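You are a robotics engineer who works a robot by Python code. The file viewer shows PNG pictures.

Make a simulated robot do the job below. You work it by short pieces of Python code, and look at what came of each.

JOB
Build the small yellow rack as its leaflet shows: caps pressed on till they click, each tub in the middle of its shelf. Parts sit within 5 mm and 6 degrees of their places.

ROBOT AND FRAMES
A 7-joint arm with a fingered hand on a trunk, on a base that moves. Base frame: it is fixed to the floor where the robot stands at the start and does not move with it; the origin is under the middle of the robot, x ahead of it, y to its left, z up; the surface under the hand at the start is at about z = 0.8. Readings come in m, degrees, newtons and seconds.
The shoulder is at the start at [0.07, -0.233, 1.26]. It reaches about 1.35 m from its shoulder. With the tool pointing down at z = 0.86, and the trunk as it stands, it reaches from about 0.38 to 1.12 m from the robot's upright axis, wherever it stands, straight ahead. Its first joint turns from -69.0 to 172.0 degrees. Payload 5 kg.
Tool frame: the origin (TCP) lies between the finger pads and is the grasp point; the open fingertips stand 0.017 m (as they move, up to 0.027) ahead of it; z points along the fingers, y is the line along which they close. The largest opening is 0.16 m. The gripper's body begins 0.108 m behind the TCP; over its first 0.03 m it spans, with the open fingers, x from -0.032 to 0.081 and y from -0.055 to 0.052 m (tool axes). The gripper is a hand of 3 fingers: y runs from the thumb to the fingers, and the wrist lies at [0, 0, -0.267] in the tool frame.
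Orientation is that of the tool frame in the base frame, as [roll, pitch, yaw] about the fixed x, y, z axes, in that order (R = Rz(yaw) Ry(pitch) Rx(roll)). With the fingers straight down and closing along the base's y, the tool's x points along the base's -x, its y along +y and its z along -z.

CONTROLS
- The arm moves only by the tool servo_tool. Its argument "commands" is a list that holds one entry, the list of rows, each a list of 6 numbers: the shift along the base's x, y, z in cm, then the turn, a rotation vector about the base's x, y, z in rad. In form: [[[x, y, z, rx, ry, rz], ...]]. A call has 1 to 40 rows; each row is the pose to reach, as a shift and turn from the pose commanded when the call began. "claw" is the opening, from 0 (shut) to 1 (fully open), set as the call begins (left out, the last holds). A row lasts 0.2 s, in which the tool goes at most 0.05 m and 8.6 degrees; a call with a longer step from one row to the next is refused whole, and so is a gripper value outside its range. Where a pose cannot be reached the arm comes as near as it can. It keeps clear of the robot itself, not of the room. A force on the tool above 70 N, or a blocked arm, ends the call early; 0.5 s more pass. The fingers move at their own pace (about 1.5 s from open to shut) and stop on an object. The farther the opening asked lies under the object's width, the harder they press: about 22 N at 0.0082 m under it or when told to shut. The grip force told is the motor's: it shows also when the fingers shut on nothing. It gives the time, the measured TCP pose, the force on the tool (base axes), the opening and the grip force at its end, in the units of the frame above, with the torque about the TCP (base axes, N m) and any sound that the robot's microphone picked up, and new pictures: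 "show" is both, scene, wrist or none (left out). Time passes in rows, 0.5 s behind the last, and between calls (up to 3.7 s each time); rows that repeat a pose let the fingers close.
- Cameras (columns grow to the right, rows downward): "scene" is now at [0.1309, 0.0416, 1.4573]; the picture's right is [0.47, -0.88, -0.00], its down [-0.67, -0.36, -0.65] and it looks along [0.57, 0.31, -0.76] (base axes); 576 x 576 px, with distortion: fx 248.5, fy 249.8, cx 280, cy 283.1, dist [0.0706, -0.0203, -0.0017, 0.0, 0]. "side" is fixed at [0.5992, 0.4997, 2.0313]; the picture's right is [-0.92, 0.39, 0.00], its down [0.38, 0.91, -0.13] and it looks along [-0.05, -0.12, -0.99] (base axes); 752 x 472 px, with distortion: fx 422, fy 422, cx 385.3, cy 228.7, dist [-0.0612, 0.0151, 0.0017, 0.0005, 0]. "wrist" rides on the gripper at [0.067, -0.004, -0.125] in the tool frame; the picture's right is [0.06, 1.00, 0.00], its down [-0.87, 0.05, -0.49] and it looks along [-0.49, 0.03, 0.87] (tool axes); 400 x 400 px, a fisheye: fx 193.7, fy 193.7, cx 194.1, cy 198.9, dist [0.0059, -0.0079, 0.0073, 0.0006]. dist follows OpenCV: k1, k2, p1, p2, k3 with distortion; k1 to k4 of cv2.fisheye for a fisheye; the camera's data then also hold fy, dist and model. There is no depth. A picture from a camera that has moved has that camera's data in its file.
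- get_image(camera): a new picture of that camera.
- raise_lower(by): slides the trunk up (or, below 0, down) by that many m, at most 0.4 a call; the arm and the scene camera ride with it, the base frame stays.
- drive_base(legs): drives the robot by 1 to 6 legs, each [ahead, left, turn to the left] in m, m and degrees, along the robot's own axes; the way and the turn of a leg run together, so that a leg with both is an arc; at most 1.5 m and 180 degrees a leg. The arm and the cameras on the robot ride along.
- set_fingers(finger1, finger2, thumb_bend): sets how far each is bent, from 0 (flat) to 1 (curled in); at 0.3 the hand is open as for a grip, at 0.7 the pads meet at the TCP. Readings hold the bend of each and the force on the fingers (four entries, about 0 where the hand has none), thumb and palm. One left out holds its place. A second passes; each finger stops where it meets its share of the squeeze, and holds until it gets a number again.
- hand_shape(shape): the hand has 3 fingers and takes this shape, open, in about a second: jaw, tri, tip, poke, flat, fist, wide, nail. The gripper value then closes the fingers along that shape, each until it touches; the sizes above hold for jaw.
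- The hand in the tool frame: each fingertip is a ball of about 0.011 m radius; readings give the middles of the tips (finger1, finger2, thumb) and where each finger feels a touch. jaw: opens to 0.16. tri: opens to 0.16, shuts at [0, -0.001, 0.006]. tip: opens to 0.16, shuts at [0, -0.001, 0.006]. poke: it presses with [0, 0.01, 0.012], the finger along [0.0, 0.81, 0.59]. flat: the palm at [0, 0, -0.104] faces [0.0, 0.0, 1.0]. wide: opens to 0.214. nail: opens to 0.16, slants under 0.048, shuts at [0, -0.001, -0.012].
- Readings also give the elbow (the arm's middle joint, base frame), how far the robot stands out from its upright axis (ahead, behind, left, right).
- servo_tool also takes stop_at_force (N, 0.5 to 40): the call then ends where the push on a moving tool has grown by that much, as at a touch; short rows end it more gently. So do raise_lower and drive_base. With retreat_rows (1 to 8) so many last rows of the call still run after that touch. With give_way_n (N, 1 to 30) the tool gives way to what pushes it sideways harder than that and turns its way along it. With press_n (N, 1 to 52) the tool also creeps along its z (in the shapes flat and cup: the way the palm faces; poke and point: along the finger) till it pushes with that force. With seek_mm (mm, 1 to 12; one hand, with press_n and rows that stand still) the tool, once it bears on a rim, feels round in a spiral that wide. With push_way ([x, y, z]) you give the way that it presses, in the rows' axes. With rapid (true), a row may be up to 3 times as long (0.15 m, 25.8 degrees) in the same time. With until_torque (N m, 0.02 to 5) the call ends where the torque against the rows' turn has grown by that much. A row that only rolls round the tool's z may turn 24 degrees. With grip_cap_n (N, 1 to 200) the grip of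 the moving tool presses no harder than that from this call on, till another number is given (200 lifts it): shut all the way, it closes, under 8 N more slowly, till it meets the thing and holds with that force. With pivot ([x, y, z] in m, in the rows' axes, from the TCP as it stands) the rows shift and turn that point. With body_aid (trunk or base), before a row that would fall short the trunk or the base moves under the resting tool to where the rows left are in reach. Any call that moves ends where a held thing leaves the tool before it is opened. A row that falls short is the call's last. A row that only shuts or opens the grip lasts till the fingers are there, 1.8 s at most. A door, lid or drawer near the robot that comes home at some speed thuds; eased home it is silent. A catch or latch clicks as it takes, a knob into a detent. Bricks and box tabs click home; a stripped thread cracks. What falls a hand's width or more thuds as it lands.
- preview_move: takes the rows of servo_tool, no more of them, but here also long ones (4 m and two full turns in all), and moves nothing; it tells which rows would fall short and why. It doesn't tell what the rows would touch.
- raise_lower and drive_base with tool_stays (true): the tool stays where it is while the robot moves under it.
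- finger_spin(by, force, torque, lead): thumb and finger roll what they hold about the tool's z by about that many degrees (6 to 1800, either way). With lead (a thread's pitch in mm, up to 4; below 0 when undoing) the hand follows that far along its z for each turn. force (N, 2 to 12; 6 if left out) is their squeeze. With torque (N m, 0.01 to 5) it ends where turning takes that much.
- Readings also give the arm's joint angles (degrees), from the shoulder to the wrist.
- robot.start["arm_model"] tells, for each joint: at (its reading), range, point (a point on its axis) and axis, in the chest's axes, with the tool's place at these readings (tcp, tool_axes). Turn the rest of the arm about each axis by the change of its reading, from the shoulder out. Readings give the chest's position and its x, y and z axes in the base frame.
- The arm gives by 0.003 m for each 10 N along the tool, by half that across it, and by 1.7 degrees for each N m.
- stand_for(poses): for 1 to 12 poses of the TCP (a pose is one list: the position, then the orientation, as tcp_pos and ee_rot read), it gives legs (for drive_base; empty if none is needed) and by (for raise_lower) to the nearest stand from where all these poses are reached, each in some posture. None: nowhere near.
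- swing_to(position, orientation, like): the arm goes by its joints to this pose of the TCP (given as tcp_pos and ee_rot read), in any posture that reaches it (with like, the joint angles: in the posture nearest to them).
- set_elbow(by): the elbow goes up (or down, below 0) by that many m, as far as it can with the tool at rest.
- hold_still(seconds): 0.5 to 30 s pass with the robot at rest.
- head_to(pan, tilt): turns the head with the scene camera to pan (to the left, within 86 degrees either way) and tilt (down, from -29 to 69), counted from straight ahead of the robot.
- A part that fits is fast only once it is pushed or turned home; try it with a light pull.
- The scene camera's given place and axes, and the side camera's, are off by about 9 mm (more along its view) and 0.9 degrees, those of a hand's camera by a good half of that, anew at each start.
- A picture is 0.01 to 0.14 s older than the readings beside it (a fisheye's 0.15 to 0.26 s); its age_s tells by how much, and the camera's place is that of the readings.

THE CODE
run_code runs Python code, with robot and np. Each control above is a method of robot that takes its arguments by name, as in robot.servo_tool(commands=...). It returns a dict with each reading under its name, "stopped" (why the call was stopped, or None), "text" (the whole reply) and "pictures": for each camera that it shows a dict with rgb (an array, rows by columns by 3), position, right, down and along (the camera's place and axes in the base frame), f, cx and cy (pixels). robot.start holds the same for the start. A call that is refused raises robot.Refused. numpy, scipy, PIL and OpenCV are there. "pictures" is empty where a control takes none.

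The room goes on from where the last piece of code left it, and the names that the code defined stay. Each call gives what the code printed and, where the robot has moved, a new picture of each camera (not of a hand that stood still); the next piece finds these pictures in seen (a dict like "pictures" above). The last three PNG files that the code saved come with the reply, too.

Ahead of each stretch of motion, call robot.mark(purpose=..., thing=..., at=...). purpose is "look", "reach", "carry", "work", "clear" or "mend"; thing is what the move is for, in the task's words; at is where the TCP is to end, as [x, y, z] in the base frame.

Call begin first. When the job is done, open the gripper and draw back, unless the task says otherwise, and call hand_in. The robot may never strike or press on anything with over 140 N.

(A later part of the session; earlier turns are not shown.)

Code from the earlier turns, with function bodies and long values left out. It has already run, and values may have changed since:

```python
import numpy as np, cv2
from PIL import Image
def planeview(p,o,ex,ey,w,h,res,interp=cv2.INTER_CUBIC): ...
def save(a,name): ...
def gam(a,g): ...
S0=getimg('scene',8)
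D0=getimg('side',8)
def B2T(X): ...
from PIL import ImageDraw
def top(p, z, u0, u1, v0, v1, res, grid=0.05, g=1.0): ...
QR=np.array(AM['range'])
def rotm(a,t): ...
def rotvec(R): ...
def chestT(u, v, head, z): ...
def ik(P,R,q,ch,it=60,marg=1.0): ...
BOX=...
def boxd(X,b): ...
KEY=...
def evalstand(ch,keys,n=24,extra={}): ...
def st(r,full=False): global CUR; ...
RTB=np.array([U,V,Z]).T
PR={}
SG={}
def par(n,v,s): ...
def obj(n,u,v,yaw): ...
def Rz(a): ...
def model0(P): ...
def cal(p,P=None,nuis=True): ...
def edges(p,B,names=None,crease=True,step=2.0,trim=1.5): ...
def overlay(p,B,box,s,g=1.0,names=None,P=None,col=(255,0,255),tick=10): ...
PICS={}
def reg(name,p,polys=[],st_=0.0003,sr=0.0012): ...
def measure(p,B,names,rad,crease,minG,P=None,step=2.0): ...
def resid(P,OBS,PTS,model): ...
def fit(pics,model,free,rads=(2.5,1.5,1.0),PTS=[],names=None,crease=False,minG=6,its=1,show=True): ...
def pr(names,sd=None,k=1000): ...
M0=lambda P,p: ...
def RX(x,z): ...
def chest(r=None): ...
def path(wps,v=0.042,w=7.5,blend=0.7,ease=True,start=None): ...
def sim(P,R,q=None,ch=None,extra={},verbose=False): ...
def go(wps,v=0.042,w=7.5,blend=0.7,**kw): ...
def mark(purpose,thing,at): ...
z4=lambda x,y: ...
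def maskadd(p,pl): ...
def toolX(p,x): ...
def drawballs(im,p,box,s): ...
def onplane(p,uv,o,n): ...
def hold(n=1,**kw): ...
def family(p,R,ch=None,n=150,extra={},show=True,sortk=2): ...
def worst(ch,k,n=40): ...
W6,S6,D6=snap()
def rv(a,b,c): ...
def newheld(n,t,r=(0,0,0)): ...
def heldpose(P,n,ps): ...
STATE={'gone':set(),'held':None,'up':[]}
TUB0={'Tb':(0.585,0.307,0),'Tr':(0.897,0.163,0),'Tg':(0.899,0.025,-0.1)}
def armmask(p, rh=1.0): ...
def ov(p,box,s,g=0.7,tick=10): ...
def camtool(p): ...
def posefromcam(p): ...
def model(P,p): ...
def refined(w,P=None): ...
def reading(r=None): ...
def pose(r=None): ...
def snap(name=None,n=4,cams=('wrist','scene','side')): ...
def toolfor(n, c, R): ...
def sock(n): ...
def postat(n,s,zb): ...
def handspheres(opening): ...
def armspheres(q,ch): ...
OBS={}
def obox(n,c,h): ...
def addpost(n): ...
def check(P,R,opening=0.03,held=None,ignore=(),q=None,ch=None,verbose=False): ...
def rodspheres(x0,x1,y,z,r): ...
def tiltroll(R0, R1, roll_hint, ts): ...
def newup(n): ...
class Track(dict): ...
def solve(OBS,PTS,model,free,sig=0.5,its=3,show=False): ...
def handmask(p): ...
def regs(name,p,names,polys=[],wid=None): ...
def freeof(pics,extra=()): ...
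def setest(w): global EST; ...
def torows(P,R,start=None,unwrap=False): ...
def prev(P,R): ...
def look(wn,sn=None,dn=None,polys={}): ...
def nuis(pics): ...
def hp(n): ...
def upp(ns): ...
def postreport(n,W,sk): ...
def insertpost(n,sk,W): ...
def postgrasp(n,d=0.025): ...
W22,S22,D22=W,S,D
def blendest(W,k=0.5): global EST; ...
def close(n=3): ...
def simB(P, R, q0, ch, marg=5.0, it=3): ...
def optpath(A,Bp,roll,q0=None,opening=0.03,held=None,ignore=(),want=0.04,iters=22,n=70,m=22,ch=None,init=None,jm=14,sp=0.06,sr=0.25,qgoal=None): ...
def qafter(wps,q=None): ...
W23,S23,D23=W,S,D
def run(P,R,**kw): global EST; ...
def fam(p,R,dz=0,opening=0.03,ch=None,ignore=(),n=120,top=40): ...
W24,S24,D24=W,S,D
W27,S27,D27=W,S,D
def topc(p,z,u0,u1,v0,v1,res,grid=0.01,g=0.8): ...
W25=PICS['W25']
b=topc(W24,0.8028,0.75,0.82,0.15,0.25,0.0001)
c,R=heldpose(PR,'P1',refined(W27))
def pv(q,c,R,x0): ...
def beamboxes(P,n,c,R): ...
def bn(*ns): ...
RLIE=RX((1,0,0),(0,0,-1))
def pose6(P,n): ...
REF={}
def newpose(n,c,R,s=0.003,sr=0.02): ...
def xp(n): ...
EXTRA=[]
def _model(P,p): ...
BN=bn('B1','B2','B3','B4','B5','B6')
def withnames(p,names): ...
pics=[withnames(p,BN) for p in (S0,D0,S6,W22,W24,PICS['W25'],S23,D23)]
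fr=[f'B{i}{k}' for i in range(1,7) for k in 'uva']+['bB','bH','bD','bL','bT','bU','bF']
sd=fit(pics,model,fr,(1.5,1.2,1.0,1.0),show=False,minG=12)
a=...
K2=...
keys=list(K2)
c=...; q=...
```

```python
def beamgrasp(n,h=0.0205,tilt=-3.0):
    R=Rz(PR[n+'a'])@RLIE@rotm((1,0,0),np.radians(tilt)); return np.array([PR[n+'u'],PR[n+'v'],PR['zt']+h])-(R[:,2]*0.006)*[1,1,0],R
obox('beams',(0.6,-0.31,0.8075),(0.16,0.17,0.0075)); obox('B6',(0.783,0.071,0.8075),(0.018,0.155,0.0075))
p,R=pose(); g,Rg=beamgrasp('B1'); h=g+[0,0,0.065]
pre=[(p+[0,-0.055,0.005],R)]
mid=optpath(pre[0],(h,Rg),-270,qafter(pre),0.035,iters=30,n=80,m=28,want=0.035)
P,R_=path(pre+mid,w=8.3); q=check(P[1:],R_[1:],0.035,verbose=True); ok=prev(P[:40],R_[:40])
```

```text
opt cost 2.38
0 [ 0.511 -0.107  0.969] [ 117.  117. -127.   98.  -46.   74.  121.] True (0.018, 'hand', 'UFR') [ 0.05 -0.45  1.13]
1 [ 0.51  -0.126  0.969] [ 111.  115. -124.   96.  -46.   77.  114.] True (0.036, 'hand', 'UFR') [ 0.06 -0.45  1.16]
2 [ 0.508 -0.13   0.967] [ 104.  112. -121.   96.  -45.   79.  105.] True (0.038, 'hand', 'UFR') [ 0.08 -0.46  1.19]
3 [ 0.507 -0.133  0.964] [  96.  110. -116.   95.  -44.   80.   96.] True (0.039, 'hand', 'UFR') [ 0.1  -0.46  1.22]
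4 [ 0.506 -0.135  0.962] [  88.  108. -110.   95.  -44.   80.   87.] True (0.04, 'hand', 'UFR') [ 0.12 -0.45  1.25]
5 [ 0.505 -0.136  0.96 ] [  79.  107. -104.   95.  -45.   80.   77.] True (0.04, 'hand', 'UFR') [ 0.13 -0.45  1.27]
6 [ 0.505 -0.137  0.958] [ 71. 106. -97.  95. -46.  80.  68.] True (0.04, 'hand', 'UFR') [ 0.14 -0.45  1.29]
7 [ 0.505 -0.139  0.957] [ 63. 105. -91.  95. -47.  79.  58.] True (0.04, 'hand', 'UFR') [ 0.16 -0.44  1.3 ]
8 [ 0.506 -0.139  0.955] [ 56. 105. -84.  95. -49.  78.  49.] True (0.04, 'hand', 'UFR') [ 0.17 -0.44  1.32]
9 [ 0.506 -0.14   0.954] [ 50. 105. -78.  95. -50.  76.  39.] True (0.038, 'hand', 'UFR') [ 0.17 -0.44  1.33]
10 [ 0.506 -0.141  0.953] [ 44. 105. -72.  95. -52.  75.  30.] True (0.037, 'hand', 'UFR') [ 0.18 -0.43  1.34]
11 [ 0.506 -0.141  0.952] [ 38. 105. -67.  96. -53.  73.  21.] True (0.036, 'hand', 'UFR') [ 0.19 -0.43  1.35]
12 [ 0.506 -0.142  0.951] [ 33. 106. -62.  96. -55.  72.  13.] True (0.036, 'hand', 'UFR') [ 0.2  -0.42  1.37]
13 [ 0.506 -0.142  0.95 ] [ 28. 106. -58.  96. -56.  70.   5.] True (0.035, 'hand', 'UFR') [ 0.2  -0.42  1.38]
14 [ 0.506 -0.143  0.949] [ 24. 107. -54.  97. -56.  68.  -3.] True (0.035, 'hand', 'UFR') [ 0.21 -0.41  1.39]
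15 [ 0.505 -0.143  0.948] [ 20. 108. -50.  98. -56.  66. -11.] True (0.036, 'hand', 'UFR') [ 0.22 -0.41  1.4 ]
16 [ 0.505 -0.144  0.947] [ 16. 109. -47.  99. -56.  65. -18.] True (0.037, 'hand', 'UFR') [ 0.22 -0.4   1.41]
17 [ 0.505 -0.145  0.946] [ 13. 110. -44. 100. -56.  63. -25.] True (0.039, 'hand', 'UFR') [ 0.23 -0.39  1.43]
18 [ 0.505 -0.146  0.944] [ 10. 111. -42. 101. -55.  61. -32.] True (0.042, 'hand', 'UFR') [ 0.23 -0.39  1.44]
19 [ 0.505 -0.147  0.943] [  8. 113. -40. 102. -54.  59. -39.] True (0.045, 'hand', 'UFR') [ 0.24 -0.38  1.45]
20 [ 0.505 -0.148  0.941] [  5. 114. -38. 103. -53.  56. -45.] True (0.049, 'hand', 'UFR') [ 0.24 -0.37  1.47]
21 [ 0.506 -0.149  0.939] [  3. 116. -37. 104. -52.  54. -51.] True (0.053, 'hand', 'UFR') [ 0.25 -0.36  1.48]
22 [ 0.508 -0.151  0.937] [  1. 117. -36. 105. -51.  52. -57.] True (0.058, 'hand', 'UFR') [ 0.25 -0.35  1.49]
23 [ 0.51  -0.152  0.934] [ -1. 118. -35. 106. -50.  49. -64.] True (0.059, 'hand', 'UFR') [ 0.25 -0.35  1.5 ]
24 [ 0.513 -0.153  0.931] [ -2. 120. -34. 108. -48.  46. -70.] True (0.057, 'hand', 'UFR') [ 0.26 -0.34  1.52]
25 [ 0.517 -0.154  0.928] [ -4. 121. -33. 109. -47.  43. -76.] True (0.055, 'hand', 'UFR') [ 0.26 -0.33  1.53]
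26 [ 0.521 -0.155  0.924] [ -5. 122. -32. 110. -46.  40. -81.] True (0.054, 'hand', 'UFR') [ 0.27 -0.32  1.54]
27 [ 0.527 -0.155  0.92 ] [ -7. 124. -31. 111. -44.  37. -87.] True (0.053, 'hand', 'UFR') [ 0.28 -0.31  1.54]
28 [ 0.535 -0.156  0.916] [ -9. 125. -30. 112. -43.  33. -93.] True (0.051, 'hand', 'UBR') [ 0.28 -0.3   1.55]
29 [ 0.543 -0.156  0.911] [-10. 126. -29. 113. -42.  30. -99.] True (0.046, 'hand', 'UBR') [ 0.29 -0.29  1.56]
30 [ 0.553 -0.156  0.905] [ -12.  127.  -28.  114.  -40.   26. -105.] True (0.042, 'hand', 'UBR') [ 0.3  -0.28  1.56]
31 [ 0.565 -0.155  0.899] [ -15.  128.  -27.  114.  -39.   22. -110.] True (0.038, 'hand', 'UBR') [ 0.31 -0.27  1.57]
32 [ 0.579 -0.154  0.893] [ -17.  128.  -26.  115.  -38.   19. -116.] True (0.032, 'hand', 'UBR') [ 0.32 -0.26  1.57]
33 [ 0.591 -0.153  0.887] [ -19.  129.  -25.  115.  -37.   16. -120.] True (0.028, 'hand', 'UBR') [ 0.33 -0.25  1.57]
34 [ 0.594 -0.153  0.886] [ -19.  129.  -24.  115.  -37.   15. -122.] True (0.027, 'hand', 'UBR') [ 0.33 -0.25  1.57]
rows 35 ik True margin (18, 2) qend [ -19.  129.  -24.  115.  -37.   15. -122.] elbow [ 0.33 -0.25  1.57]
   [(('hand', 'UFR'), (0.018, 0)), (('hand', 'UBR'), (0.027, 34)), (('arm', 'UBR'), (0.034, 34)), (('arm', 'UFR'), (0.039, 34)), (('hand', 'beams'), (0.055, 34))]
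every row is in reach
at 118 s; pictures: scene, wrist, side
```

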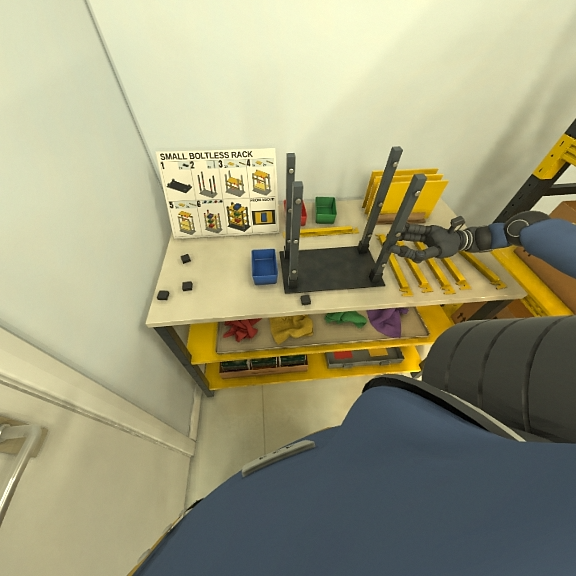

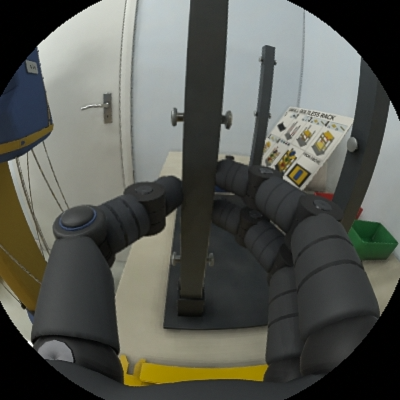

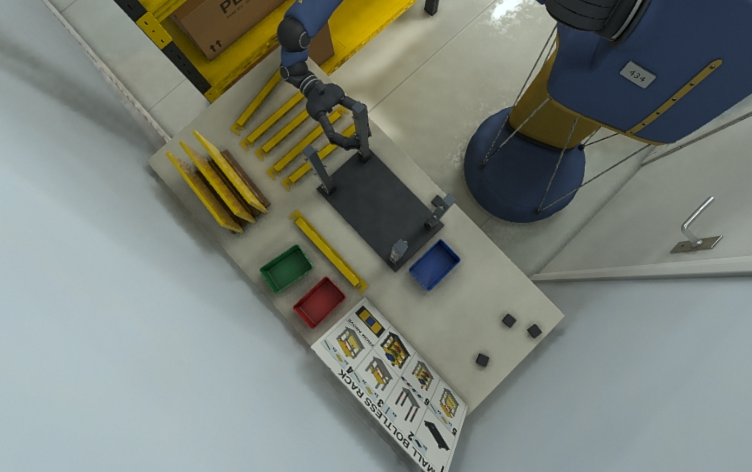

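```python
mark('clear','post',pre[0][0]); r=hold(1,claw=0.25)
mark('reach','beam',h); r=run(P,R_)
STATE['held']=None; STATE['up'].append('FR'); newup('FR')
print(B2T(np.array(r['elbow'])))
# the same tool pose from the next stand
qn,ok=ik(RTB@h,RTB@Rg,np.array(r['joint angles']),chestT(-0.25,0.27,22,1.48)); chn=chestT(-0.25,0.27,22,1.48)
S_=armspheres(qn,chn); print(qn.round(0),ok,min((round(float((boxd(S_[:,:3],b)-S_[:,3]).min()),3),k) for k,b in {**BOX,**OBS}.items()))
fam(h,Rg,ch=chn);
```

```text
t 119.7 tcpT [ 0.5104 -0.0709  0.9656] rot [-15.7, -88.8, -53.4] F [ 0.8 -0.1 -0.5] M [-0.03  0.    0.01] w 0.0389 g 0.0 q [121.5, 119.0, -130.3, 101.8, -44.6, 70.4, 125.0] chz 1.2602 stopped None
   mean force [0.12, -0.35, -0.24]
t 127.4 tcpT [ 0.5938 -0.1535  0.8844] rot [176.7, 0.1, 18.2] F [ 0.9 -0.9  0.1] M [-0.01 -0.01  0.02] w 0.0389 g 0.0 q [-9.2, 116.3, -19.5, 114.3, -55.9, 10.1, -127.1] chz 1.2606 stopped None
[ 0.2894 -0.3216  1.4902]
[ -65.  123.   13.   91.  -37.   11. -126.] True (0.034, 'UBR')
   [  16.   14.   37.   93.   -5. -114.   79.] (-0.004, 'UFR') m 1 [ 0.13 -0.    0.97]
   [  15.   17.   33.   93.    6. -114.   73.] (-0.011, 'UFR') m 1 [ 0.12 -0.03  0.97]
   [ 69.  -0.  92.  84.  83. -18. -59.] (0.026, 'UBR') m 1 [0.4  0.24 1.28]
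   [  35.   69.  -44.   84.  -83.  -19. -149.] (0.035, 'UBR') m 1 [ 0.23 -0.34  1.31]
   [  44.   72.  -57.   85.  -79.  -15. -147.] (0.035, 'UBR') m 5 [ 0.24 -0.35  1.35]
   [  50.   73.  -67.   86.  -76.  -12. -146.] (0.035, 'UBR') m 8 [ 0.25 -0.35  1.36]
   [  61.   74.  -82.   86.  -72.   -9. -144.] (0.035, 'UBR') m 12 [ 0.26 -0.35  1.39]
   [ 83.   3. 111.  87.  66.  -4. -66.] (0.033, 'UBR') m 18 [0.44 0.23 1.4 ]
   [  69.   74.  -92.   87.  -69.   -7. -143.] (0.035, 'UBR') m 15 [ 0.26 -0.34  1.41]
   [  77.   73. -103.   87.  -66.   -5. -142.] (0.035, 'UBR') m 18 [ 0.27 -0.34  1.43]
   [  85.   73. -114.   88.  -63.   -3. -140.] (0.035, 'UBR') m 21 [ 0.28 -0.34  1.45]
   [  95.   71. -129.   89.  -59.    0. -138.] (0.034, 'UBR') m 18 [ 0.29 -0.32  1.48]
   [ 102.   69. -139.   89.  -55.    3. -136.] (0.034, 'UBR') m 8 [ 0.3  -0.31  1.5 ]
   [ 96.  10. 130.  90.  46.   7. -76.] (0.035, 'UBR') m 17 [0.45 0.16 1.52]
   [ -65.  123.   13.   91.  -37.   11. -126.] (0.034, 'UBR') m 1 [ 0.35 -0.25  1.58]
   [ -65.  143.  -14.   93.   -4.   16. -106.] (0.035, 'UBR') m 1 [ 0.41 -0.09  1.64]
at 127 s; pictures: scene, wrist, side
```

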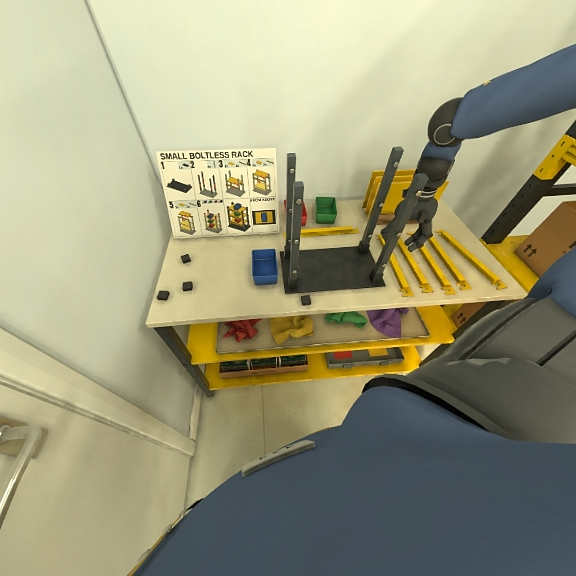

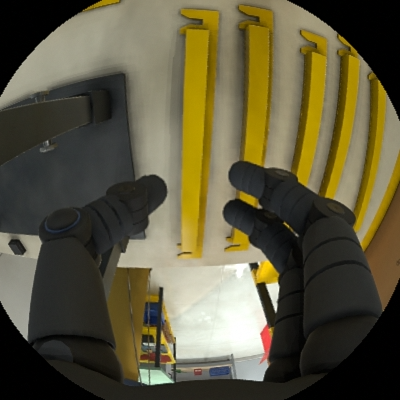

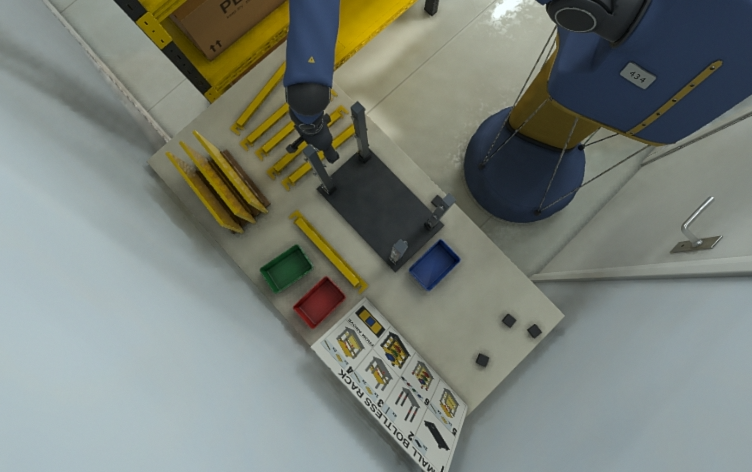

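```python
RK=['base','sFL','sBL','sFR','sBR','C4','UBL','UFL','UBR','UFR']
W,S,D=look(RK+BN,RK+['tab'],RK+['tab']); W28,S28,D28=W,S,D
fr=nuis([W,S])+[f'B{i}{k}' for i in range(1,6) for k in 'uva']+upp(['BL','FL','BR','FR'])
sd=fit([W,S,D],model,fr,(3,2,1.5,1.0),show=False,minG=10)
fr+=['bB','bH','bD','bL','bT','bU','bF']
sd=fit([W,S,D,withnames(W24,BN),withnames(PICS['W25'],BN),withnames(W22,BN)],model,fr,(1.0,1.0),show=False,minG=10); pr(fr,sd)
save(ov(W,(160,0,400,280),5,0.9),'a.png')
def simstand(q,p,R,ch0,ch1,n=15):
    w=rotvec(ch1[1]@ch0[1].T)
    for t in np.linspace(0,1,n)[1:]:
        q,ok=ik(RTB@p,RTB@R,q,(ch0[0]*(1-t)+ch1[0]*t,rv(*(w*t))@ch0[1]),30,3)
    return q,ok
p,R=pose(); q0=np.array(CUR['joint angles'])
for stand in ((-0.27,0.27,22,1.26),(-0.27,0.27,22,1.36),(-0.27,0.27,10,1.36),(-0.27,0.27,22,1.45),(-0.33,0.27,22,1.36)):
    ch1=chestT(*stand); q1,ok=simstand(q0,p,R,chest(),(ch1[0]*[1,1,0]+[0,0,1.26],ch1[1])); q2,ok2=simstand(q1,p,R,(ch1[0]*[1,1,0]+[0,0,1.26],ch1[1]),ch1); print(stand,q1.round(0),q2.round(0),ok,ok2)
```

```text
W28_0=0.2±0.3  W28_1=0.7±0.4  W28_2=-1.5±0.2  W28_3=-1.3±1.2  W28_4=-0.9±1.3  W28_5=0.4±1.1  S28_0=-0.1±0.4  S28_1=0.1±0.4  S28_2=-0.2±0.4  S28_3=0.1±0.5  S28_4=0.2±0.5  S28_5=0.5±0.7  B1u=598.0±0.3  B1v=-154.1±0.2  B1a=-24.1±1.7  B2u=609.5±0.4  B2v=-216.2±0.3  B2a=18.0±2.6  B3u=597.9±0.5  B3v=-284.8±0.4  B3a=5.8±3.7  B4u=607.4±1.1  B4v=-341.3±0.5  B4a=13.8±3.9  B5u=603.8±1.0  B5v=-427.2±0.7  B5a=203.3±4.7  BLtu=1.4±2.2  BLtv=-1.1±4.5  BLdu=-0.2±0.7  BLdv=-0.8±0.5  BLdz=0.2±0.8  FLtu=1.4±2.1  FLtv=6.5±5.9  FLdu=0.1±0.7  FLdv=0.2±0.5  FLdz=0.0±0.9  BRtu=1.3±2.4  BRtv=0.6±2.8  BRdu=0.0±0.4  BRdv=-0.0±0.5  BRdz=-0.2±0.7  FRtu=-1.1±2.7  FRtv=2.5±2.5  FRdu=-0.1±0.5  FRdv=-0.2±0.5  FRdz=0.0±1.0  bB=251.2±0.5  bH=19.8±0.2  bD=15.3±0.3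  bL=306.9±0.4  bT=3.2±0.2  bU=19.4±0.1  bF=15.1±0.4
(-0.27, 0.27, 22, 1.26) [ -38.  123.    5.   97.  -52.   19. -129.] [ -38.  123.    5.   97.  -52.   19. -129.] True True
(-0.27, 0.27, 22, 1.36) [ -38.  123.    5.   97.  -52.   19. -129.] [ -50.  122.    9.   94.  -45.   15. -127.] True True
(-0.27, 0.27, 10, 1.36) [ -53.  138.   19.   92.  -48.   24. -127.] [ -62.  138.   20.   89.  -43.   19. -125.] True True
(-0.27, 0.27, 22, 1.45) [ -38.  123.    5.   97.  -52.   19. -129.] [ -62.  123.   12.   90.  -39.   13. -126.] True True
(-0.33, 0.27, 22, 1.36) [ -46.  127.    9.   87.  -51.   25. -131.] [ -57.  126.   12.   85.  -44.   21. -129.] True True
at 127 s; pictures: a.png
```

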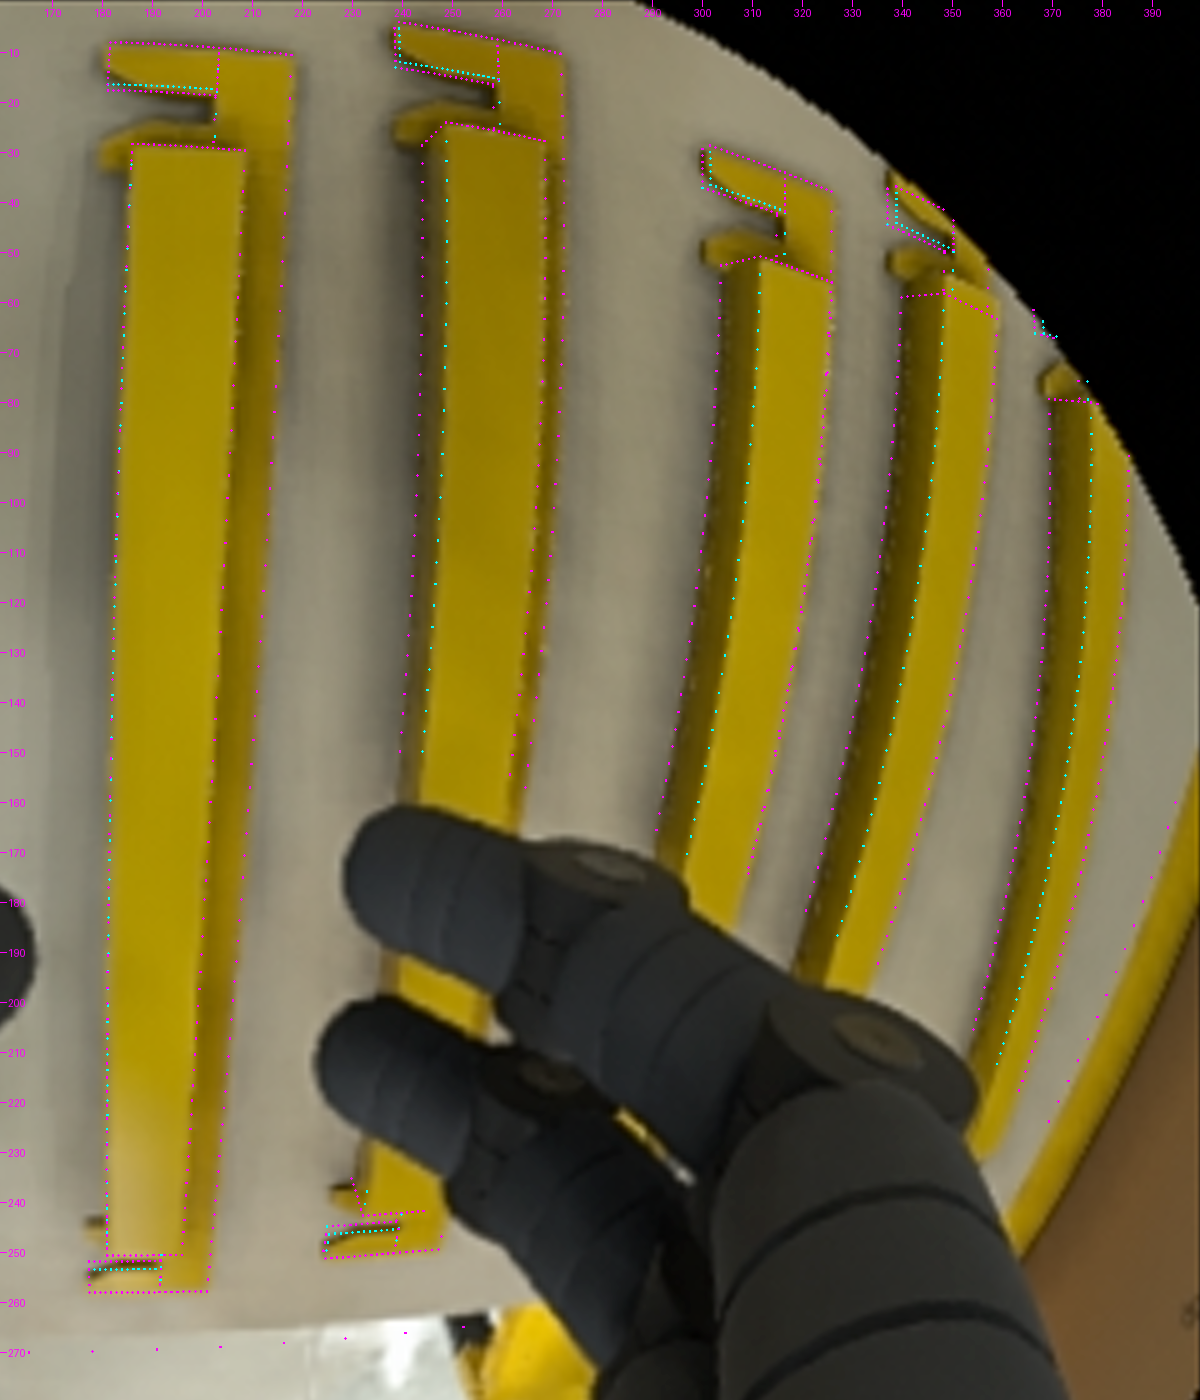

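```python
setest(W); g,Rg=beamgrasp('B1',0.0195)
mark('reach','beam',g)
r=go([(g+[0,0,0.02],Rg,0.025),(g+[0,0,0.006],Rg,0.01)],claw=0.185)
r=go([(g-[0,0,0.004],Rg)],v=0.0015,blend=0,stop_at_force=2); print(r.get('touch'),r['finger forces'],r['fingertips'])
```

```text
t 128.9 tcpT [ 0.5977 -0.1533  0.8266] rot [177.4, -0.2, 19.6] F [-0.1 -0.4  0. ] M [-0.01  0.    0.01] w 0.0296 g 0.1 q [-15.4, 112.2, -16.9, 112.1, -53.9, 6.1, -129.4] chz 1.2606 stopped None
t 130.5 tcpT [ 0.6005 -0.154   0.8206] rot [177.4, -0.2, 19.6] F [-0.1 -0.9  0.1] M [-0.01 -0.02 -0.04] w 0.0296 g 0.1 q [-16.1, 111.8, -16.5, 111.8, -53.7, 5.7, -129.6] chz 1.2605 stopped stopped in row 6: the force on the tool changed by as much as was asked; the commanded pose now lies on the row's line, as far along as the tool got
None [0.0, 0.1, 0.1, 0.0, 0.0, 0.0] [[0.0156, 0.0252, 0.0066], [-0.0149, 0.0252, 0.0063], [0.0006, -0.0272, 0.0055]]
at 131 s; pictures: scene, wrist, side
```

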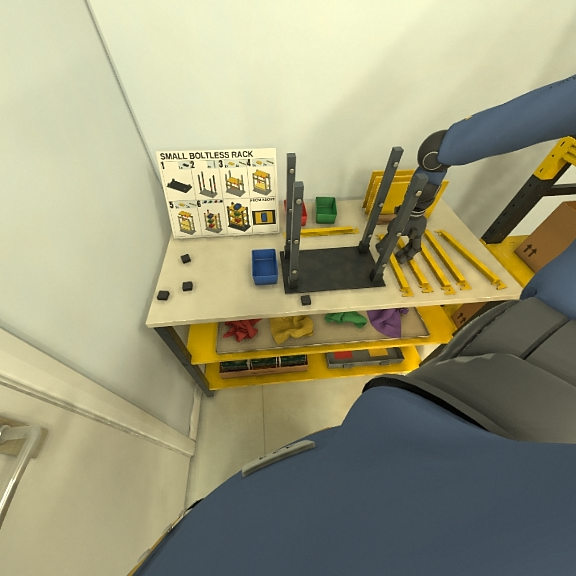

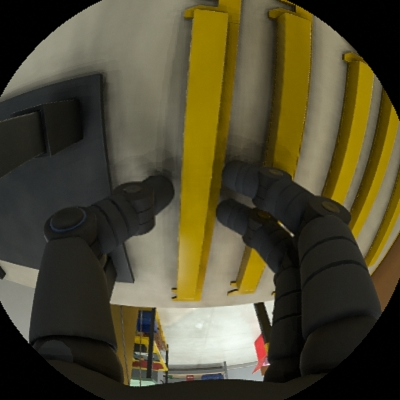

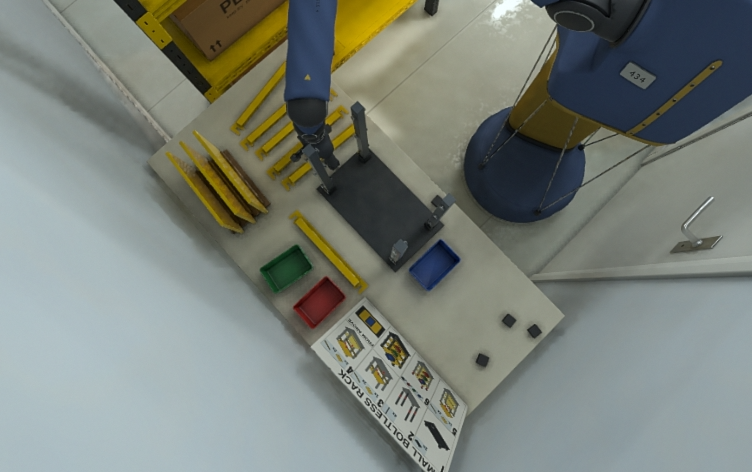

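```python
W,S,D=look(RK+BN)
sd=fit([W],model,nuis([W]),(3,2,1.0),show=False,minG=10); print(refined(W)[0],reading()[0])
p,R=pose(); r=run(np.array([p-[0,0,0.0006]]*2),np.array([R]*2))
r=close(1); print(r['fingertips'])
```

```text
[ 0.6015 -0.1543  0.8201] [ 0.6005 -0.154   0.8206]
t 131.1 tcpT [ 0.5992 -0.1526  0.8198] rot [177.4, -0.2, 19.6] F [-0.5  0.2  1.6] M [ 0.08  0.02 -0.01] w 0.0298 g 0.0 q [-16.3, 111.7, -16.2, 111.8, -53.7, 5.6, -129.5] chz 1.2606 stopped None
t 132.4 tcpT [ 0.5994 -0.1525  0.82  ] rot [177.3, -0.2, 19.5] F [1.3 1.1 1.9] M [-0.05  0.03 -0.08] w 0.0187 g 22.5 q [-16.5, 111.8, -16.0, 111.8, -53.9, 5.6, -129.3] chz 1.2606 stopped None
   mean force [0.08, 0.22, 1.83]
  touch [[0.02, 0.0196, 0.0172], [-0.0101, 0.0174, 0.0164], [-0.0003, -0.0095, 0.0049]] [10.2, 10.2, 0.0, 0.1, 21.5, 0.1]
[[0.0155, 0.0213, 0.0072], [-0.0151, 0.0217, 0.0069], [0.0003, -0.0171, 0.0029]]
at 132 s; pictures: scene, wrist, side
```

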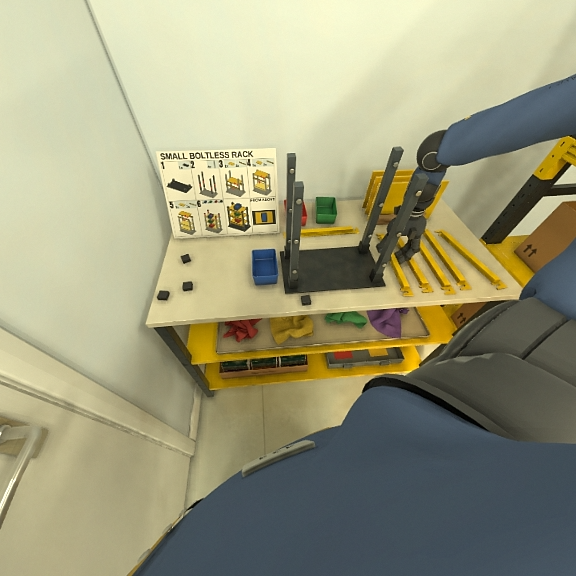

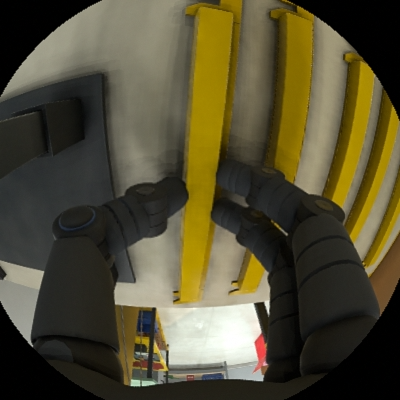

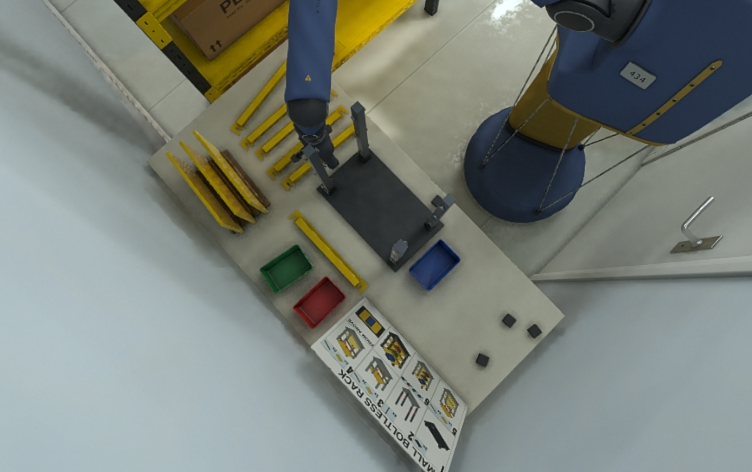

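```python
p,R=pose(); mark('carry','beam',(0.652,0.08,0.89))
r=go([(p+[0,0,0.012],R,0.006),(p+[0,-0.003,0.04],R,0.014)]); print(r.get('touch'),r['finger forces'],r['fingertips'])
```

```text
t 134.2 tcpT [ 0.5979 -0.1567  0.8605] rot [177.3, -0.2, 19.6] F [ 0.5  0.  -1.1] M [-0.04 -0.01  0.  ] w 0.018 g 22.3 q [-11.1, 114.5, -19.3, 113.1, -54.5, 8.5, -129.2] chz 1.2606 stopped None
[[0.0188, 0.0188, 0.0174], [-0.0123, 0.0185, 0.0173], [-0.0005, -0.0087, 0.0043]] [9.6, 10.6, 0.0, 0.0, 20.0, 0.0] [[0.0155, 0.0213, 0.0072], [-0.0151, 0.0217, 0.0069], [0.0003, -0.0171, 0.0029]]
at 134 s; pictures: scene, wrist, side
```

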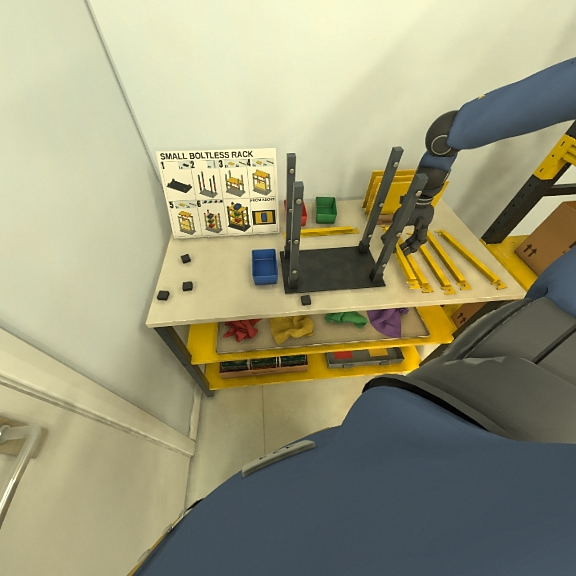

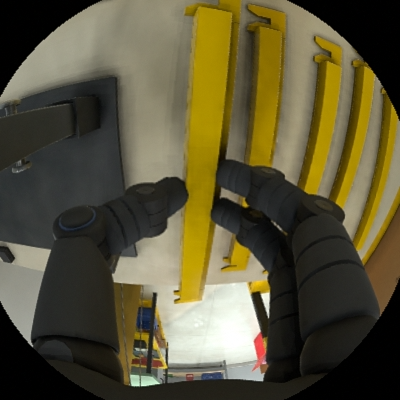

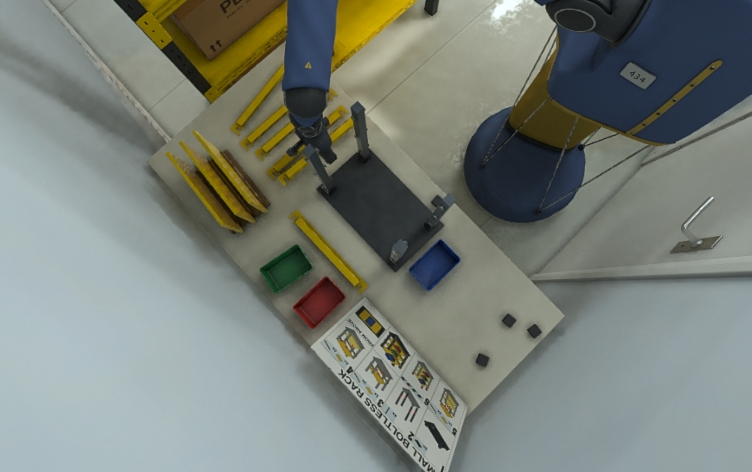

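```python
STATE['gone'].add('B1'); STATE['held']='B1'; newheld('B1',(-0.003,0.0,0.0195),(0.05,0,0)); SG['B1h3']=(0.05,0.15)
HB=bn('H')
W,S,D=look(RK+BN+HB,RK+HB,RK+HB); fr=nuis([W,S])+hp('B1')
sd=fit([W,S,D],model,fr,(4,3,2,1.5,1.0),show=False,minG=10); pr(fr,sd)
save(drawballs(ov(W,(140,0,280,330),5,0.9),W,(140,0,280,330),5),'a.png')
```

```text
W30_0=0.5±0.2  W30_1=-1.6±0.2  W30_2=-1.5±0.1  W30_3=-0.9±1.0  W30_4=4.8±0.7  W30_5=0.4±0.7  S30_0=0.0±0.4  S30_1=0.1±0.4  S30_2=-0.4±0.4  S30_3=-0.4±0.6  S30_4=0.2±0.5  S30_5=-0.2±0.7  B1h0=-4.7±0.5  B1h1=-0.4±0.1  B1h2=17.2±0.5  B1h3=182.8±9.7  B1h4=-5.6±4.9  B1h5=9.4±1.4
at 134 s; pictures: a.png
```

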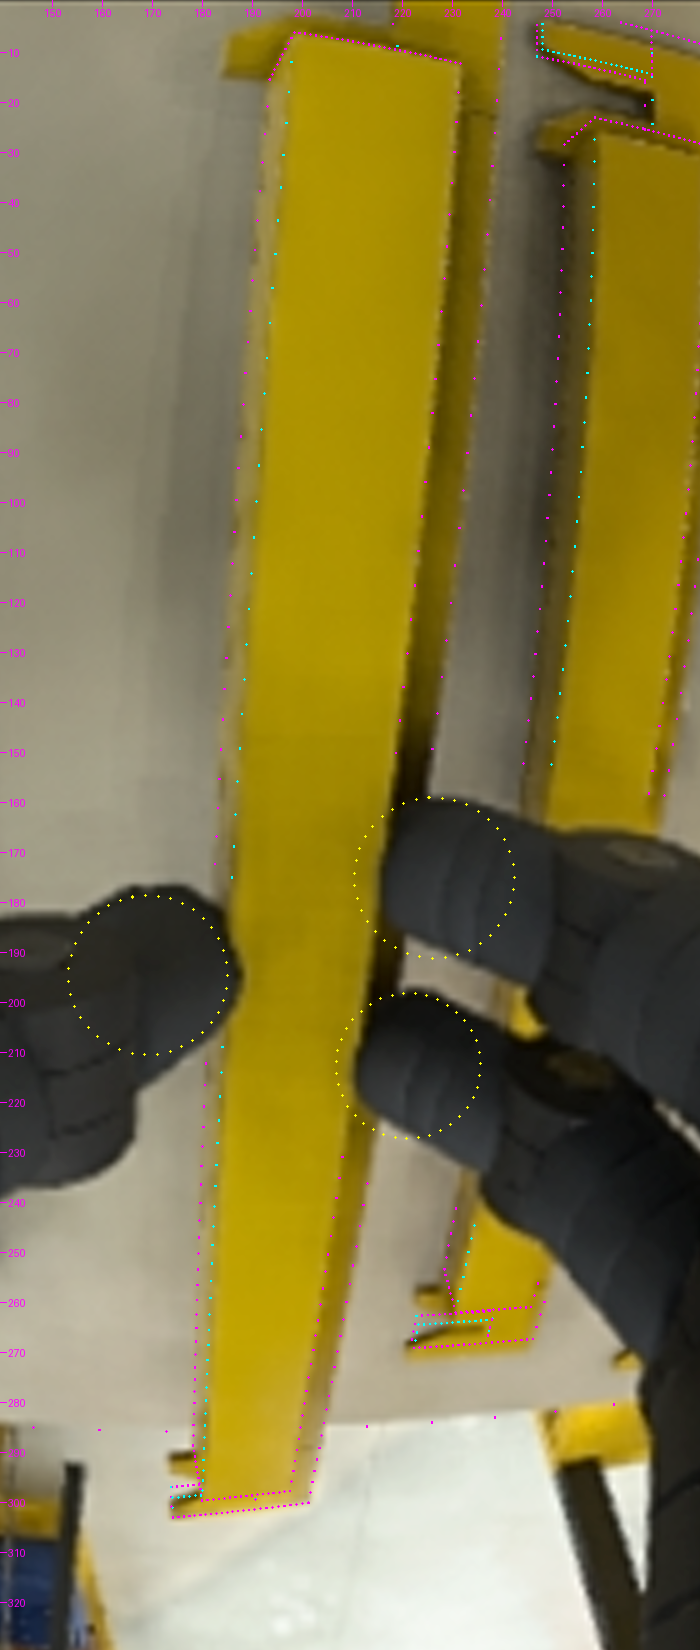

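```python
ZTOP=0.808+0.3595; STUD=[0.8945,1.0145,1.1345]
RB=Rz(PR['basea']); CB=np.array([PR['baseu'],PR['basev'],0])
def rk(a,b,z): return CB+RB@[a,b,z]
STc=rk(0,-0.1403+0.0016,ZTOP); STR=RB@RLIE
def hung(side,lev): # beam frame when seated; side -1 front, +1 back
    R=RB@RX((0,side,0),(side,0,0)); return rk(side*(0.0703+0.0107+0.001+0.003),0,STUD[lev]-0.003),R
print(hung(-1,0)[1].T.round(2))
def regrip(kind):
    R=RB@(RX((1,0,0),(0,1,0)) if kind=='A' else RX((-1,0,0),(0,1,0))); return STc+[0,0,0.0075]-R[:,2]*0.005,R
def vert(side,z,off=0): return rk(side*(0.0775+off),0,z),RB@RX((0,-1,0),(0,0,-1))
def chain(ch,q,segs,name=''):
    out=[]
    for nm,A,Bp,roll in segs:
        ts=np.linspace(0,1,25)[1:]; Rr=np.array(tiltroll(A[1],Bp[1],roll,ts)); Pp=A[0]+(Bp[0]-A[0])*ts[:,None]
        Q,E,PT=simB(Pp[None],Rr[None],q,ch,marg=3,it=6); q=Q[0,-1]; m=np.minimum(Q[0]-QR[:,0],QR[:,1]-Q[0]); S_=armspheres(q,ch)
        print('  %-6s'%nm,q.round(0),'err %.3f'%E.max(),'m %d j%d'%(m.min(),m.min(0).argmin()+1),min((round(float((boxd(S_[:,:3],b)-S_[:,3]).min()),3),k) for k,b in {**BOX,**OBS}.items()),PT[0,-1,3].round(2))
    return q
p,R=pose(); tp=toolfor('B1',STc,STR); rA=regrip('A'); rB=regrip('B'); pk2=(np.array([0.61,-0.216,0.82]),RX((-1,0,0),(0,0,-1))); tpB=(tp[0],RX((-1,0,0),(0,-0.18,-1)))
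segs=[('top',(p,R),tp,0),('reA',tp,rA,0),('Fhi',rA,vert(-1,1.22,0.012),90),('F1',vert(-1,1.22),vert(-1,0.9),0),('up',vert(-1,0.9),vert(-1,1.22),0),('pk2',vert(-1,1.22),pk2,90),('topB',pk2,tpB,0),('reB',tpB,rB,0),('Bhi',rB,vert(1,1.22,0.012),-90),('B1',vert(1,1.22),vert(1,0.9),0)]
q0=np.array(CUR['joint angles']); ch0=chest()
for stand in ((-0.145,0.289,25,1.26),(-0.145,0.289,25,1.36),(-0.145,0.289,25,1.48),(-0.25,0.27,22,1.36)):
    ch1=chestT(*stand); dz=stand[3]-1.26; print(stand)
    q1,ok=simstand(q0,p,R,ch0,(ch1[0]*[1,1,0]+[0,0,1.26],ch1[1]))
    segs[0]=('top',(p+[0,0,dz],R),tp,0); chain(ch1,q1,segs)
```

```text
[[ 0.01 -1.    0.  ]
 [ 0.    0.    1.  ]
 [-1.   -0.01  0.  ]]
(-0.145, 0.289, 25, 1.26)
  top    [  -4.  138.   -3.  117.  -69.   32. -124.] err 0.000 m 9 j2 (0.183, 'UBR') [ 0.23 -0.21  1.67]
  reA    [  96.  112. -102.  104.   -7.   73. -102.] err 0.000 m 11 j2 (0.067, 'big') [ 0.08 -0.45  1.23]
  Fhi    [ -1. 127.  19. 128. -77.  39. -17.] err 0.000 m 3 j5 (0.243, 'big') [ 0.24 -0.28  1.61]
  F1     [-31. 118.  14. 132. -59.   5. -11.] err 0.000 m 7 j5 (0.085, 'UFL') [ 0.38 -0.27  1.47]
  up     [ -2. 128.  19. 126. -77.  39. -18.] err 0.000 m 7 j5 (0.245, 'UFL') [ 0.24 -0.27  1.61]
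  pk2    [ 12. 101. -34. 104. -66.   5.  36.] err 0.000 m 3 j5 (0.095, 'UBR') [ 0.26 -0.39  1.35]
  topB   [ -5. 129.   6. 115. -81.  29.  55.] err 0.000 m 3 j5 (0.182, 'UBR') [ 0.25 -0.26  1.62]
  reB    [ 100.  112. -103.  104.  -12.   73.   75.] err 0.000 m 3 j5 (0.068, 'big') [ 0.08 -0.45  1.22]
  Bhi    [-17. 136.  17. 104. -71.  40. -30.] err 0.000 m 3 j5 (0.245, 'UBL') [ 0.32 -0.18  1.64]
  B1     [-41. 126.  16. 112. -53.  15. -21.] err 0.000 m 12 j2 (0.085, 'UBL') [ 0.43 -0.19  1.5 ]
(-0.145, 0.289, 25, 1.36)
  top    [  -9.  132.   -3.  120.  -66.   23. -119.] err 0.000 m 15 j2 (0.183, 'UBR') [ 0.28 -0.24  1.72]
  reA    [  87.  108. -110.  101.   11.   73. -102.] err 0.000 m 17 j2 (0.071, 'big') [ 0.11 -0.45  1.35]
  Fhi    [ -8. 121.  19. 132. -75.  28. -12.] err 0.000 m 3 j5 (0.224, 'big') [ 0.28 -0.3   1.65]
  F1     [-47. 118.  16. 129. -52.  -4. -13.] err 0.000 m 10 j5 (0.085, 'UFL') [ 0.42 -0.25  1.52]
  up     [ -9. 121.  19. 131. -74.  28. -13.] err 0.000 m 9 j5 (0.229, 'big') [ 0.29 -0.29  1.65]
  pk2    [  3.  94. -31. 100. -62.  -0.  33.] err 0.000 m 4 j5 (0.101, 'UBR') [ 0.28 -0.39  1.38]
  topB   [-11. 121.   8. 119. -81.  19.  59.] err 0.000 m 3 j5 (0.182, 'UBR') [ 0.3  -0.29  1.64]
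  reB    [  92.  109. -111.  101.    5.   73.   75.] err 0.000 m 3 j5 (0.07, 'big') [ 0.11 -0.45  1.34]
  Bhi    [-22. 132.  15. 109. -64.  32. -25.] err 0.001 m 4 j5 (0.245, 'UBL') [ 0.35 -0.19  1.7 ]
  B1     [-52. 127.  16. 109. -45.   9. -20.] err 0.000 m 14 j1 (0.085, 'UBL') [ 0.47 -0.17  1.55]
(-0.145, 0.289, 25, 1.48)
  top    [ -20.  125.   -2.  121.  -62.   12. -116.] err 0.000 m 21 j2 (0.183, 'UBR') [ 0.34 -0.25  1.77]
  reA    [  70.   98. -117.   93.   47.   71.  -89.] err 0.000 m 22 j5 (0.096, 'big') [ 0.21 -0.42  1.48]
  Fhi    [-21. 114.  20. 135. -72.  14. -10.] err 0.000 m 3 j5 (0.216, 'big') [ 0.34 -0.3   1.69]
  F1     [-63. 124.  15. 122. -38. -11. -15.] err 0.000 m 3 j1 (0.085, 'UFL') [ 0.48 -0.18  1.6 ]
  up     [-17. 123.  10. 133. -61.  16. -10.] err 0.000 m 4 j1 (0.245, 'UFL') [ 0.33 -0.27  1.77]
  pk2    [-62. 103.  12.  94. -39.   3.  38.] err 0.000 m 3 j1 (0.097, 'UBR') [ 0.36 -0.33  1.51]
  topB   [-23. 111.  15. 119. -81.   7.  62.] err 0.000 m 3 j5 (0.182, 'UBR') [ 0.34 -0.32  1.66]
  reB    [  78.   99. -122.   94.   42.   72.   88.] err 0.000 m 3 j5 (0.092, 'big') [ 0.2  -0.43  1.47]
  Bhi    [ 132.   65. -133.  109.  -81.   14.  -27.] err 0.000 m 3 j5 (0.245, 'UBL') [ 0.41 -0.26  1.63]
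  B1     [ 103.   61. -139.  102.  -52.   -1.  -27.] err 0.000 m 3 j5 (0.085, 'UBL') [ 0.48 -0.21  1.52]
(-0.25, 0.27, 22, 1.36)
  top    [ -27.  136.   10.  104.  -66.   27. -124.] err 0.000 m 11 j2 (0.183, 'UBR') [ 0.24 -0.2   1.71]
  reA    [   2.   67.   18.   81.  -77.   62. -154.] err 0.000 m 6 j5 (0.129, 'big') [ 0.13 -0.39  1.16]
  Fhi    [ 148.   58. -139.  116.  -81.   26.  -21.] err 0.000 m 3 j5 (0.241, 'big') [ 0.25 -0.28  1.62]
  F1     [ 119.   58. -144.  114.  -58.    2.  -19.] err 0.000 m 3 j3 (0.085, 'UFL') [ 0.34 -0.25  1.48]
  up     [ 147.   57. -139.  115.  -81.   26.  -22.] err 0.000 m 3 j5 (0.245, 'UFL') [ 0.26 -0.27  1.62]
  pk2    [ 112.   73. -144.   86.  -57.    8.   34.] err 0.000 m 3 j3 (0.091, 'UBR') [ 0.27 -0.35  1.4 ]
  topB   [ 142.   60. -144.  103.  -81.   15.   54.] err 0.051 m 3 j3 (0.162, 'UBR') [ 0.27 -0.29  1.58]
  reB    [ 128.   96. -144.   89.    3.   73.   77.] err 0.041 m 3 j3 (0.074, 'big') [ 0.1  -0.45  1.31]
  Bhi    [ 134.   49. -136.   88.  -81.   28.  -38.] err 0.000 m 3 j5 (0.245, 'UBL') [ 0.33 -0.18  1.61]
  B1     [ 111.   51. -138.   91.  -59.   12.  -31.] err 0.000 m 3 j5 (0.084, 'UBL') [ 0.39 -0.18  1.47]
at 134 s; pictures: none, as the robot has not moved
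```

```python
BEAMS=np.array([[x,y,-0.004,0.012] for x in np.linspace(-0.148,0.148,13) for y in(-0.004,0.009)])
def heldsph(n,S): 
    R=rv(*[PR[f'{n}h{i}'] for i in (3,4,5)]); return np.c_[np.array([PR[f'{n}h{i}'] for i in range(3)])+S[:,:3]@R.T,S[:,3]]
mark('carry','beam',tp[0])
p0,R0=pose(); r=st(robot.raise_lower(by=0.10)); EST=(p0+[0,0,0.1],R0); print(reading()[0]-EST[0])
p,R=pose(); tp=toolfor('B1',STc+[0,0,0.014],STR)
P,R_=path([(np.array([p[0],p[1]+0.005,1.17]),R),(tp[0]+[0,-0.04,0.025],tp[1]),(*tp,0.02)]); check(P,R_,0.02,heldsph('B1',BEAMS)); ok=prev(P,R_)
if ok: r=run(P,R_)
```

```text
t 136.0 tcpT [ 0.5995 -0.1567  0.9576] rot [177.4, -0.2, 19.6] F [-0.9 -0.3 -1.8] M [ 0.04  0.01 -0.01] w 0.0154 g 22.0 q [-11.1, 114.6, -19.3, 113.1, -54.5, 8.6, -129.2] chz 1.3581 stopped None
[-0.0009  0.0003 -0.0024]
rows 12 ik True margin (12, 2) qend [  -8.  135.   -4.  120.  -64.   25. -119.] elbow [ 0.27 -0.23  1.74]
   [(('held', 'UBR'), (0.006, 11)), (('held', 'UFR'), (0.006, 11)), (('hand', 'UBR'), (0.023, 4)), (('hand', 'UFR'), (0.039, 11)), (('held', 'stand'), (0.044, 0)), (('arm', 'UBR'), (0.045, 0))]
every row is in reach
t 138.7 tcpT [ 0.5867 -0.0558  1.1985] rot [169.7, -0.1, 22.3] F [ 0.7  0.2 -1.2] M [-0.03 -0.01  0.03] w 0.0155 g 21.8 q [-7.2, 134.8, -5.0, 120.5, -63.6, 25.3, -119.6] chz 1.3576 stopped None
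at 139 s; pictures: scene, wrist, side
```

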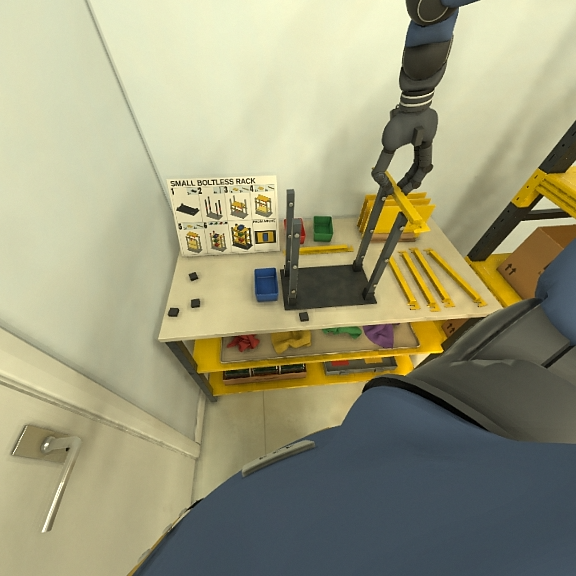

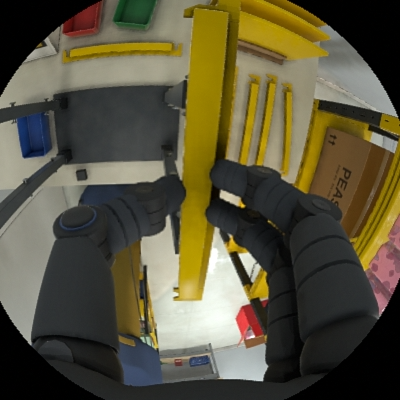

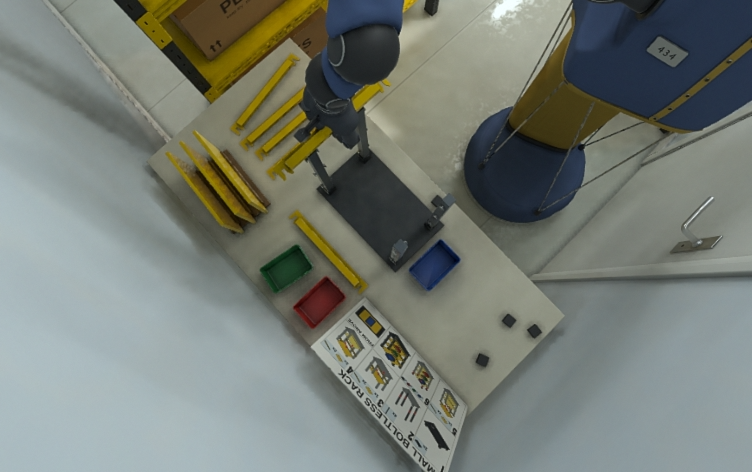

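```python
def beamreport(n,W,c0,R0):
    ps=refined(W); c,R=heldpose(PR,n,ps); print('tool',ps[0],'rd',W['rd'][0],'est',EST[0]); print('beam-target mm (rack u,v,z)',(RB.T@(c-c0)*1000).round(1),'rot deg',np.degrees(RB.T@rotvec(R@R0.T)).round(2))
W,S,D=look(RK+HB,RK+HB+['tab'],RK+HB); fr=nuis([W,S])+hp('B1')
sd=fit([W,S,D],model,fr,(3,2,1.5,1.0),show=False,minG=10); pr(fr,sd); beamreport('B1',W,STc,STR)
save(ov(W,(0,0,400,400),3),'a.png'); save(ov(S,(330,110,480,260),6),'b.png')
```

```text
W31_0=0.3±0.3  W31_1=-2.9±0.4  W31_2=-1.2±0.4  W31_3=0.3±0.8  W31_4=1.6±0.9  W31_5=2.9±0.9  S31_0=-0.1±0.4  S31_1=-0.1±0.4  S31_2=-0.1±0.4  S31_3=-0.2±0.5  S31_4=0.3±0.5  S31_5=0.0±0.6  B1h0=-4.7±0.3  B1h1=-0.7±0.1  B1h2=19.0±0.3  B1h3=58.7±7.9  B1h4=-3.7±3.2  B1h5=9.2±0.8
tool [ 0.5879 -0.0569  1.1969] rd [ 0.5867 -0.0558  1.1985] est [ 0.5881 -0.0561  1.1985]
beam-target mm (rack u,v,z) [-0.2 -0.8 10.6] rot deg [-7.16 -0.11  0.3 ]
at 139 s; pictures: a.png, b.png
```

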